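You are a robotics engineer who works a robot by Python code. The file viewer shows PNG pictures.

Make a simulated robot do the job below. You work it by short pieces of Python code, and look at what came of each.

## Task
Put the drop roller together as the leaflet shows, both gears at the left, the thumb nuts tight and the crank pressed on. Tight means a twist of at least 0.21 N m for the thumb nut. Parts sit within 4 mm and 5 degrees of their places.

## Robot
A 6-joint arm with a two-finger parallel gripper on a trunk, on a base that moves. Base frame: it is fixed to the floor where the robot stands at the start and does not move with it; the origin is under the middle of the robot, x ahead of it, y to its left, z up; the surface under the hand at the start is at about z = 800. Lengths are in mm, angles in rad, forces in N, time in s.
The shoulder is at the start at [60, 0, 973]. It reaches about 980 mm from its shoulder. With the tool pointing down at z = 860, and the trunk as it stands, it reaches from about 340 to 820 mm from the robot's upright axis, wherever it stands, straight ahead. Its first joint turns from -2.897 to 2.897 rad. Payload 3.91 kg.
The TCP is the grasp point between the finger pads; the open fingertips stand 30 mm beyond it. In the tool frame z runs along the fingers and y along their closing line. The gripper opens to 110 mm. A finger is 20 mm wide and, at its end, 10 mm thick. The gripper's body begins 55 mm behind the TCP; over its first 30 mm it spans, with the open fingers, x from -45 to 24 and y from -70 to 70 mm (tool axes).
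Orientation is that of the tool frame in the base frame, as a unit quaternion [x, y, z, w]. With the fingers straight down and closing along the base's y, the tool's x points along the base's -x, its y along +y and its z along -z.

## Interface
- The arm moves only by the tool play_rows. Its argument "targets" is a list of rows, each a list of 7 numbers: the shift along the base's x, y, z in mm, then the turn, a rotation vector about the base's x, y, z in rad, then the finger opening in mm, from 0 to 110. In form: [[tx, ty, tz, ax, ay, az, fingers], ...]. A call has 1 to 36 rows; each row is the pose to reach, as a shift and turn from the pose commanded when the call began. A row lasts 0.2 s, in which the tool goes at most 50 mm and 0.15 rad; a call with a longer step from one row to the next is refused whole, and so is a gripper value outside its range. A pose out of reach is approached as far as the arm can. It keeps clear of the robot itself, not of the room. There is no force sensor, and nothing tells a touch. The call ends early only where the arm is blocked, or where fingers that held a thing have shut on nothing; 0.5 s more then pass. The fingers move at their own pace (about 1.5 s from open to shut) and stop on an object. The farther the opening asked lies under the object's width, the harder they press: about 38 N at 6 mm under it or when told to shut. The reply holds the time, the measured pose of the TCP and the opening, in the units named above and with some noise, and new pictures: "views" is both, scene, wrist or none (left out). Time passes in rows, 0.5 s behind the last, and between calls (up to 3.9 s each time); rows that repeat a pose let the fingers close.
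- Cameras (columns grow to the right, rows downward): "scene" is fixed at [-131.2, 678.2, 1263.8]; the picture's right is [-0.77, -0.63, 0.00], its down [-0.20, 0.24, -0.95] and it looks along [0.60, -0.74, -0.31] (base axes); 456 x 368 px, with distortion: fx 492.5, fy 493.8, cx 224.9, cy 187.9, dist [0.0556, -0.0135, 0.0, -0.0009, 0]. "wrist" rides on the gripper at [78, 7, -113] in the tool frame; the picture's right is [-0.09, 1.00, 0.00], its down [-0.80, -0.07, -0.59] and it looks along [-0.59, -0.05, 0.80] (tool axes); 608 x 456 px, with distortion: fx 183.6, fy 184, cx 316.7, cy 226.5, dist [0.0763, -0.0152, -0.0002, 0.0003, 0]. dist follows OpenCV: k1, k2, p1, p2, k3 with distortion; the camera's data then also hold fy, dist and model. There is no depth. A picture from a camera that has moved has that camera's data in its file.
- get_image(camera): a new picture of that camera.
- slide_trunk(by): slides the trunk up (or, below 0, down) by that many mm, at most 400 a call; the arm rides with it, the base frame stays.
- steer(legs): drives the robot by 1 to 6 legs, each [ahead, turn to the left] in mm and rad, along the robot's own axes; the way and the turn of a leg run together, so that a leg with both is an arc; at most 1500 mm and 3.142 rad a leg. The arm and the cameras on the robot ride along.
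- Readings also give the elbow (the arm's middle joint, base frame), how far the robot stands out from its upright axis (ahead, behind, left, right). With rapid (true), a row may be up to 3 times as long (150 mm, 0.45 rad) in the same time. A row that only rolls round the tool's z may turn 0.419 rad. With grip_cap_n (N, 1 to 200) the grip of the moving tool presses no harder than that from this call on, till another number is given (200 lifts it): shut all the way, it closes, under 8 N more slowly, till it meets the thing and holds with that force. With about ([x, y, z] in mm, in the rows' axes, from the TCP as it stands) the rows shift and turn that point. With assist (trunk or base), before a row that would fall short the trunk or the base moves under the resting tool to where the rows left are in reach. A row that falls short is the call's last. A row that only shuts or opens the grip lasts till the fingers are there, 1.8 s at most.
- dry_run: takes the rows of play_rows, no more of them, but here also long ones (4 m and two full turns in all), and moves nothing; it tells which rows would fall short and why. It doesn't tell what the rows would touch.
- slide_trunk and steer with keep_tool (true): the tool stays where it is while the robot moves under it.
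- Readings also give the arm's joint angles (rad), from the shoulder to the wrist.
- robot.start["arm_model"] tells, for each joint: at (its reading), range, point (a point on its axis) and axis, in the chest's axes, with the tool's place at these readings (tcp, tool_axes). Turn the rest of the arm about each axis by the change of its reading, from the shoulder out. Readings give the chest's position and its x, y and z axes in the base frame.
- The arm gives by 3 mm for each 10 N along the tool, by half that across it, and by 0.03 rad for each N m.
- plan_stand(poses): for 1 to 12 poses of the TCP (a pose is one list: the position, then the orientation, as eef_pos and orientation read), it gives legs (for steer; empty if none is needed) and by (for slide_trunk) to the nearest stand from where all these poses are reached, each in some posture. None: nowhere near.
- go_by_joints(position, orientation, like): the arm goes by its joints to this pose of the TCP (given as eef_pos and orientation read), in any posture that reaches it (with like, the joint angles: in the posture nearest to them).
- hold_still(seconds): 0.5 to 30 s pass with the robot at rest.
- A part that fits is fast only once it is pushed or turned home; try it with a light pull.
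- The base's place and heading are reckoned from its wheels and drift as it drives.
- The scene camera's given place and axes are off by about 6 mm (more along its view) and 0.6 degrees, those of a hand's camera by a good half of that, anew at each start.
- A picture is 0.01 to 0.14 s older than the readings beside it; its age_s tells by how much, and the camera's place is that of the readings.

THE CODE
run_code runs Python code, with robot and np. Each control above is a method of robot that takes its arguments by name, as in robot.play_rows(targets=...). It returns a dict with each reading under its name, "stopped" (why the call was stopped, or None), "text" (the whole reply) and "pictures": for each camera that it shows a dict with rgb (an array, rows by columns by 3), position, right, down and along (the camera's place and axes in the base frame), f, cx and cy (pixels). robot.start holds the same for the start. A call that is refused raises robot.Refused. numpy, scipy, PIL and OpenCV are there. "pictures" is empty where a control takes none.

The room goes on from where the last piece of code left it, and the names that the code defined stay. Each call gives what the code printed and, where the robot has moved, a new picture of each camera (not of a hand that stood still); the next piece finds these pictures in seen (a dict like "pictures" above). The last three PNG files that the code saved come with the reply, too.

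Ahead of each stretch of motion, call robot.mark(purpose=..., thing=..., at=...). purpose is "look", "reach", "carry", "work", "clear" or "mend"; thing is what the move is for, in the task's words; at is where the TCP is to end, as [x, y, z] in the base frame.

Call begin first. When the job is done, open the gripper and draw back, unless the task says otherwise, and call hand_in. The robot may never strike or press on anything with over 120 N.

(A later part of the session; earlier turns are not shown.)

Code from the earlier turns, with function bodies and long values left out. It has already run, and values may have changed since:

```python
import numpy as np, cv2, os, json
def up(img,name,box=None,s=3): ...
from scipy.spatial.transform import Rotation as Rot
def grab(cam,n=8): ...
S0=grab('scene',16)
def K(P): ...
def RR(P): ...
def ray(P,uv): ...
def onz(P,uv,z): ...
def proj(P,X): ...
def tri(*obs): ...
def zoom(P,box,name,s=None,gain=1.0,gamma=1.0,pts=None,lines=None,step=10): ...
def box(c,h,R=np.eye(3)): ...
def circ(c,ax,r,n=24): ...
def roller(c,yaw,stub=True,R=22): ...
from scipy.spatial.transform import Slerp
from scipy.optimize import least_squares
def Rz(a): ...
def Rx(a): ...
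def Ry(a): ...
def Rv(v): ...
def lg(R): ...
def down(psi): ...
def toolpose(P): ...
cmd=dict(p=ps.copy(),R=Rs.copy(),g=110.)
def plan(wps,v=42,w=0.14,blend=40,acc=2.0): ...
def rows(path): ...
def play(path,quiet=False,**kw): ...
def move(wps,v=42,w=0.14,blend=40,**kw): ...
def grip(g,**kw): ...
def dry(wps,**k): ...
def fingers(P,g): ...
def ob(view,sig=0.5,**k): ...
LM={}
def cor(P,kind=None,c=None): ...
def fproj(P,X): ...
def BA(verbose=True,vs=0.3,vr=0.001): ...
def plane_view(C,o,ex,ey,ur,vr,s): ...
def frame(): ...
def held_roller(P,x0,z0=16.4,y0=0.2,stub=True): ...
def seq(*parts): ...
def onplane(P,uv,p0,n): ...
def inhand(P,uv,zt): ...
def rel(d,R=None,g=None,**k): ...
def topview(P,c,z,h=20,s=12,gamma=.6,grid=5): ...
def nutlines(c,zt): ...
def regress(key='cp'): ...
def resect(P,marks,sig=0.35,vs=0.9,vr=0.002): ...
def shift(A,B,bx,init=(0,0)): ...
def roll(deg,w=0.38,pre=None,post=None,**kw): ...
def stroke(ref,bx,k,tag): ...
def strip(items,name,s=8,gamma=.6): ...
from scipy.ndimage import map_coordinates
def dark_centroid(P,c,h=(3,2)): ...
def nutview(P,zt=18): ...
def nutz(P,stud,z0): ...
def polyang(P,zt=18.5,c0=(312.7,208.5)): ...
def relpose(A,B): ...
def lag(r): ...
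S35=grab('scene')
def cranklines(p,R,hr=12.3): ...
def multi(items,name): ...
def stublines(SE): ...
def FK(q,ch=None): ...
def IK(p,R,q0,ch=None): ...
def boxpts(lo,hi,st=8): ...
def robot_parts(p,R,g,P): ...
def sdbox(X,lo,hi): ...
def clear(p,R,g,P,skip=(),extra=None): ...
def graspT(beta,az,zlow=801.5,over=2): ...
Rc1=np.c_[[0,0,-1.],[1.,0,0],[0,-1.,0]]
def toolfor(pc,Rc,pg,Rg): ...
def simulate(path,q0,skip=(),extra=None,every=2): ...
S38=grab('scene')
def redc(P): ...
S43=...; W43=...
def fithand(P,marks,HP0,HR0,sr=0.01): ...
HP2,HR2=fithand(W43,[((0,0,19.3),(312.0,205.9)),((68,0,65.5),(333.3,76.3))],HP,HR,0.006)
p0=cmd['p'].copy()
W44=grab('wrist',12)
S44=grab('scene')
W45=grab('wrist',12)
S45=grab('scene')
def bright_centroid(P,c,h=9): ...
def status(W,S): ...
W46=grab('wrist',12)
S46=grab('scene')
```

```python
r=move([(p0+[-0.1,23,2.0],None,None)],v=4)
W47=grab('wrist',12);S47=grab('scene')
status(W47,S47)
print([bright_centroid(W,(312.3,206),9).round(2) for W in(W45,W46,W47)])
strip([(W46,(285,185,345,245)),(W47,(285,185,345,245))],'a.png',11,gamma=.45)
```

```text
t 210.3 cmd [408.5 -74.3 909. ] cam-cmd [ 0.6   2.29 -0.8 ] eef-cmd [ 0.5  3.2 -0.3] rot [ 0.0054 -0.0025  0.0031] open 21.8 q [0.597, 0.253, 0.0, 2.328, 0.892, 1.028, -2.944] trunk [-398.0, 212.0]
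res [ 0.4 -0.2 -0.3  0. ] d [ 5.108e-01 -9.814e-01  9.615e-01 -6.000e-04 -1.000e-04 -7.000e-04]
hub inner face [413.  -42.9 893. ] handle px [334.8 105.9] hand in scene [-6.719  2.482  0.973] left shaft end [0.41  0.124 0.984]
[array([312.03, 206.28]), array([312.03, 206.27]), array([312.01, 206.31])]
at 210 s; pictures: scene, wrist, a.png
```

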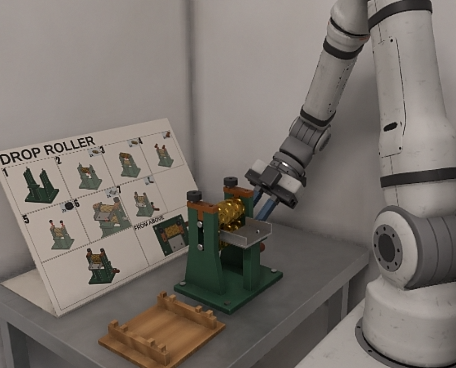

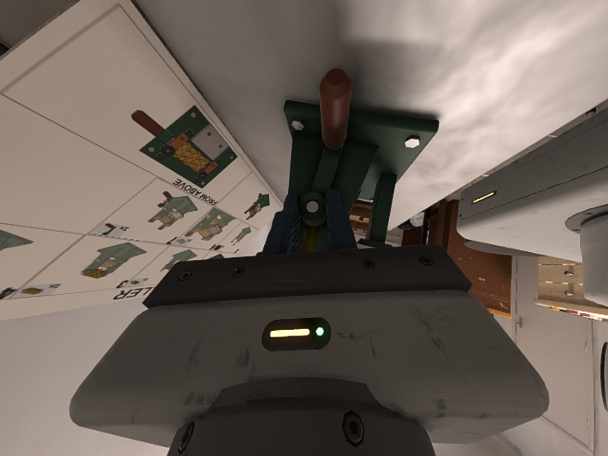

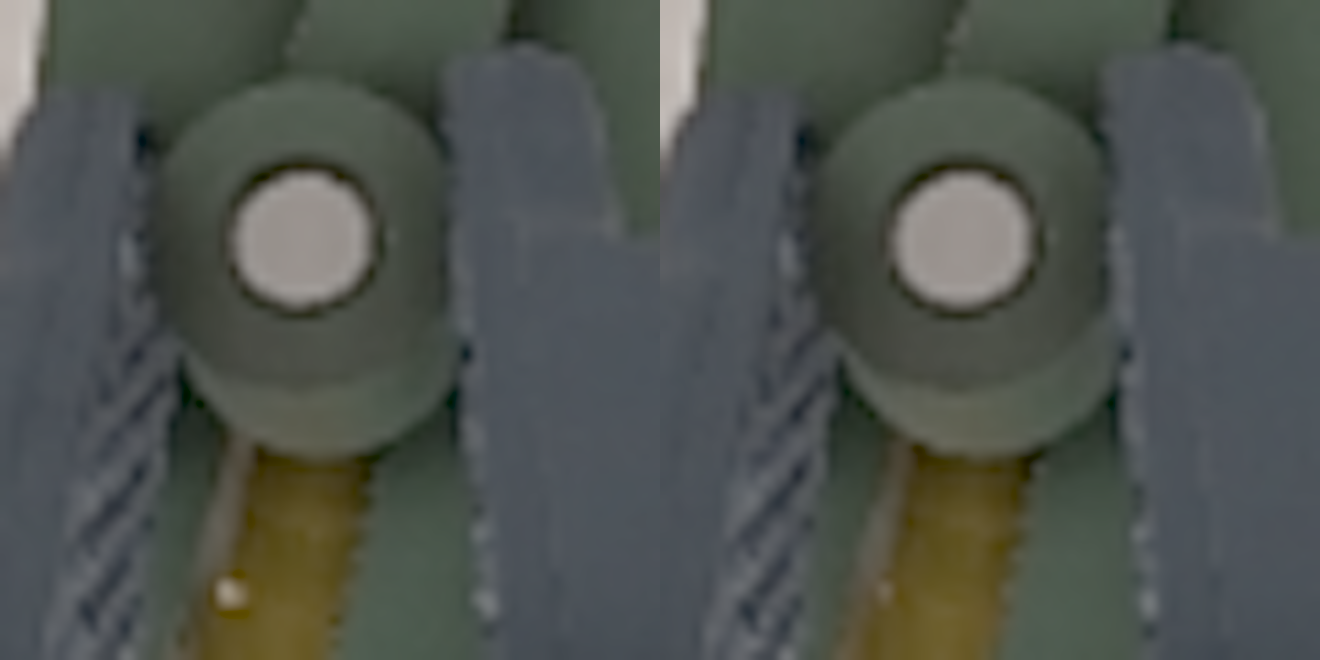

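```python
r=move([(p0+[-0.1,28,0.7],None,None)],v=4)
pr=cmd['p'].copy();Rf=Slerp([0,1],Rot.from_matrix([cmd['R'],down(90)]))(0.5).as_matrix()
back=[(pr-cmd['R'][:,2]*28,None,None),((400,-115,1010),Rf,70)]
path=seq(44,dict(wps=back,v=25,blend=12))
simulate(path,r['joint angles'],skip=['handle',('fing','stub')],every=1)
robot.mark(purpose='clear',thing='crank',at=[400,-115,1010])
r=play(path)
W48=grab('wrist',12);S48=grab('scene',12)
pcf=np.array([413.1,-42,893])
zoom(cor(W48),(240,90,400,255),'a.png',6,gamma=.5,lines=cranklines(pcf,Rc1))
zoom(cor(W48),(240,90,400,255),'b.png',6,gamma=.5)
zoom(cor(S48),(165,165,295,320),'c.png',7,gamma=.6)
```

```text
t 211.1 cmd [408.5 -69.3 907.7] cam-cmd [ 0.59 -2.66  0.5 ] eef-cmd [ 0.5 -1.8  1.1] rot [ 0.0039 -0.0027  0.0033] open 21.8 q [0.593, 0.253, 0.0, 2.328, 0.892, 1.025, -2.943] trunk [-398.0, 212.0]
0 [409. -69. 908.] [ 0.59  0.25  0.    2.33  0.89  1.02 -2.94] [(-0.8, 'fing', 'cheekR'), (20.2, 'fing', 'roll')]
1 [407. -73. 912.] [ 0.6   0.24  0.    2.33  0.88  1.03 -2.93] [(2.9, 'fing', 'cheekR'), (23.9, 'fing', 'roll')]
2 [404. -84. 925.] [ 0.63  0.22  0.    2.31  0.84  1.07 -2.91] [(13.7, 'fing', 'cheekR'), (21.1, 'wrist', 'wall')]
3 [402. -93. 945.] [ 0.62  0.16  0.    2.28  0.76  1.07 -2.79] [(23.4, 'wrist', 'wall'), (24.0, 'fing', 'cheekR')]
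4 [ 401. -100.  967.] [ 0.6   0.09  0.    2.25  0.65  1.07 -2.65] [(26.6, 'cam', 'wall'), (32.1, 'wrist', 'wall')]
5 [ 401. -108.  988.] [ 0.57  0.04  0.    2.21  0.54  1.08 -2.51] [(25.6, 'cam', 'wall'), (41.7, 'fing', 'cheekR')]
6 [ 400. -113. 1005.] [ 0.54  0.    0.    2.17  0.45  1.09 -2.41] [(25.7, 'cam', 'wall'), (48.7, 'fing', 'cheekR')]
7 [ 400. -115. 1010.] [ 0.54 -0.01  0.    2.16  0.42  1.09 -2.37] [(25.8, 'cam', 'wall'), (51.1, 'fing', 'cheekR')]
t 213.6 cmd [ 400. -115. 1010.] cam-cmd [ 0.89 -0.85  0.82] eef-cmd [ 0.9 -0.4  0.8] rot [ 0.0035 -0.0015  0.003 ] open 68.5 q [0.539, -0.005, 0.0, 2.159, 0.424, 1.098, -2.381] trunk [-398.0, 212.0]
a.png box (240, 90) s 6
b.png box (240, 90) s 6
c.png box (165, 165) s 7
at 214 s; pictures: scene, wrist, a.png, b.png, c.png
```

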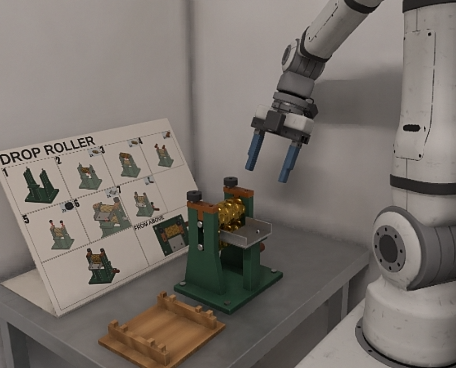

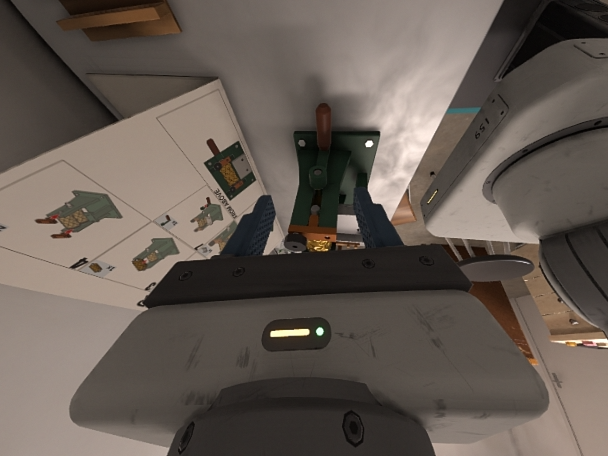

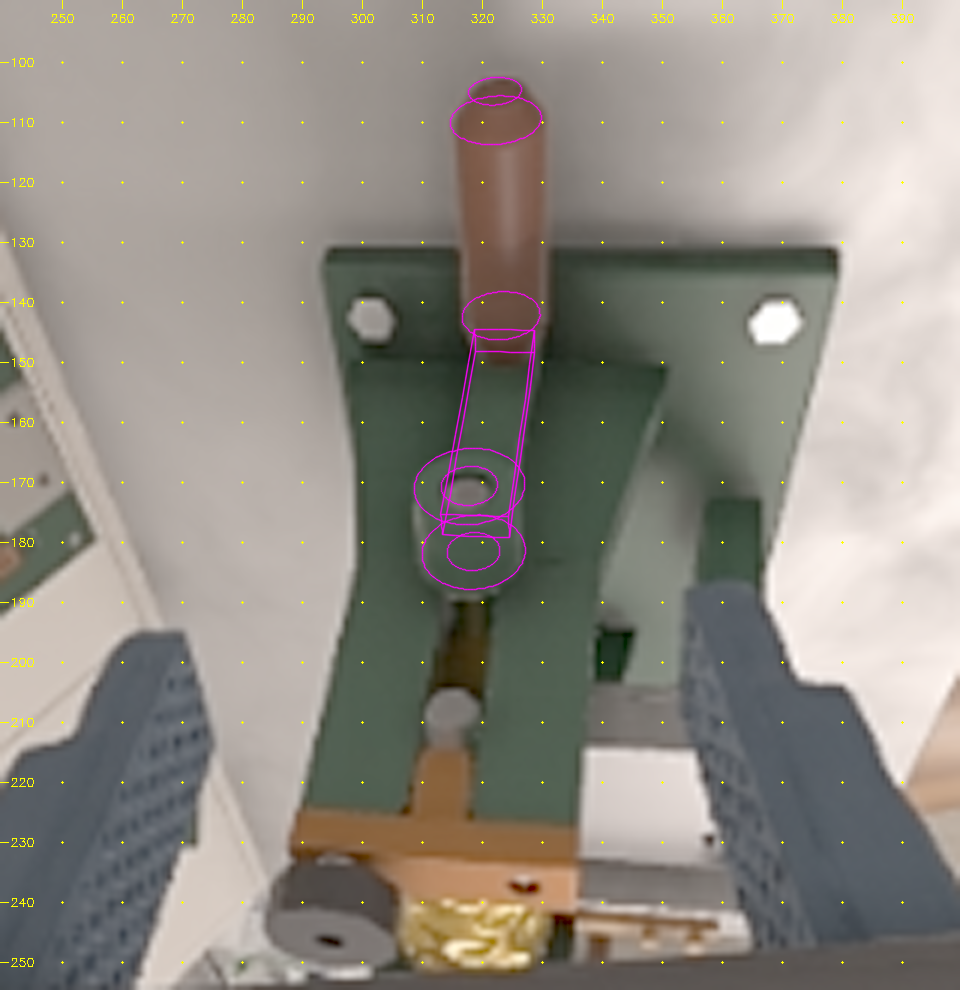

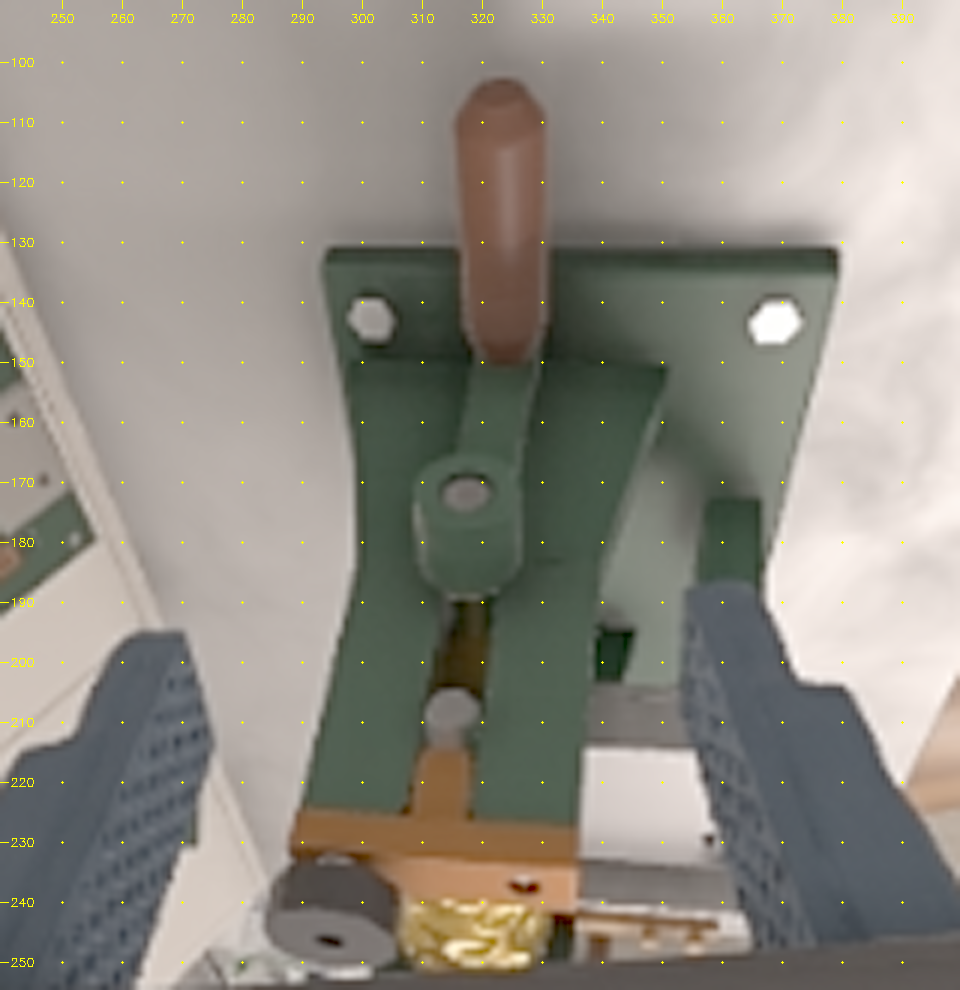

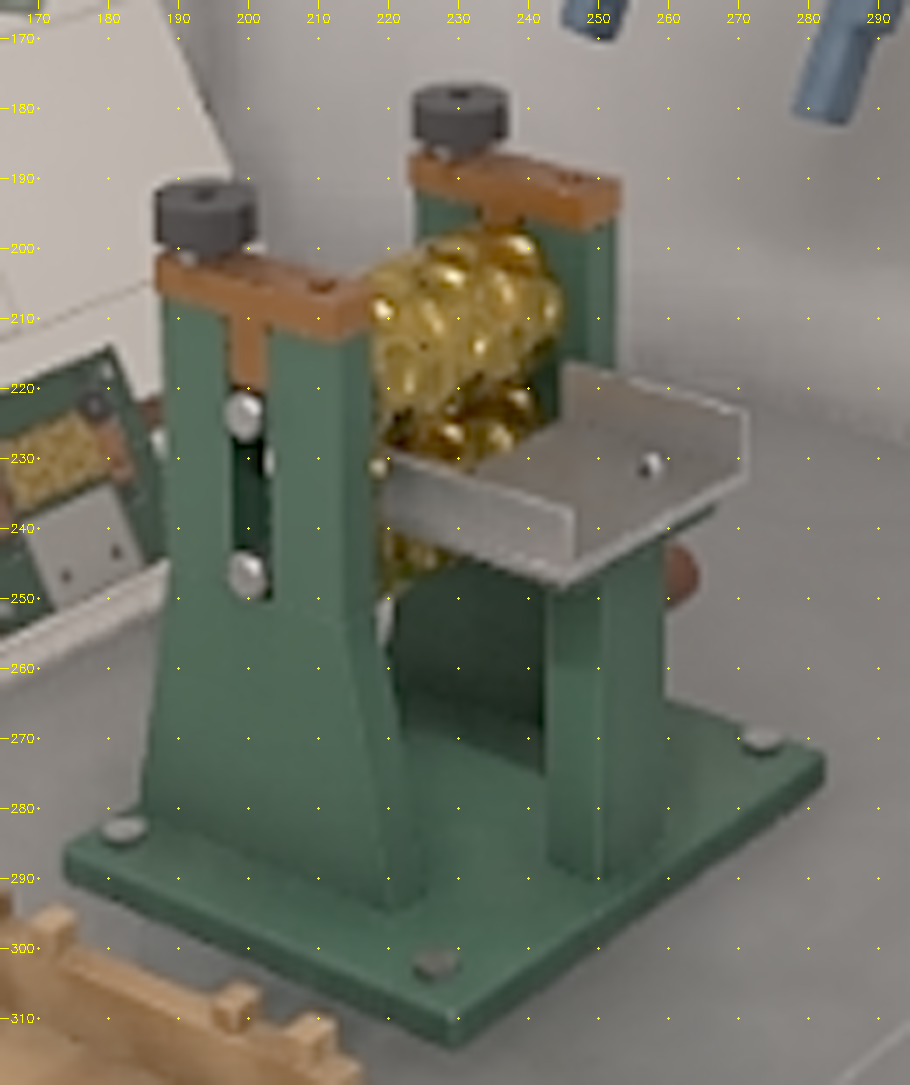

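```python
def ringfit(P,c,r0,sign,dr=0.9):
    g=P['rgbf'].mean(2);th=np.linspace(0,2*np.pi,48,endpoint=False);rr=np.linspace(r0-dr,r0+dr,41);pts=[]
    for t in th:
        a=map_coordinates(g,[c[1]+rr*np.sin(t),c[0]+rr*np.cos(t)],order=3);i=np.argmax(sign*np.gradient(a));pts.append([c[0]+rr[i]*np.cos(t),c[1]+rr[i]*np.sin(t)])
    pts=np.array(pts);return least_squares(lambda x:np.linalg.norm(pts-x[:2],axis=1)-x[2],[*c,r0],loss='soft_l1',f_scale=.2).x.round(2)
for W in(W46,W47): print('stub',ringfit(W,(312,206.2),6.3,-1),'bore',ringfit(W,(312,206),7.6,1))
print('nuts',nutz(S48,'studL',989.5),nutz(S48,'studR',989.5))
print('leaflet',shift(S0,S48,(15,140,120,260)),'cradle',shift(S35,S48,(100,295,225,362)),shift(S0,S48,(195,328,228,350)),'frame',shift(S0,S48,(215,285,265,316)),'tray',shift(S38,S48,(222,228,258,250)),'lower shaft',shift(S43,S48,(194,241,205,253)))
C=cor(W48);h=onplane(C,(317.3,171.7),[0,-61.3,0],np.array([0,1.,0]));e=onplane(C,(323.1,104.9),[0,-107.5,0],np.array([0,1.,0]));print(h,e,np.degrees(np.arctan2(e[0]-h[0],68)))
```

```text
stub [312.04 206.26   5.8 ] bore [311.99 206.21   7.51]
stub [312.02 206.29   5.82] bore [311.98 206.25   7.51]
nuts [431.9  75.3 989.4] [431.9 -28.8 990. ]
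leaflet [ 0.004 -0.005  1.   ] cradle [-0.015  0.008  1.   ] [ 40.02  -28.181   0.884] frame [-0.006  0.044  0.997] tray [0.062 0.061 0.995] lower shaft [0.456 0.197 0.981]
[413.37319051 -61.3        895.44179793] [ 411.62679584 -107.5         825.5162544 ] -1.4711625425261743
at 214 s; pictures: none, as the robot has not moved
```

Request:
hand_in()

```text
Handed in.
```

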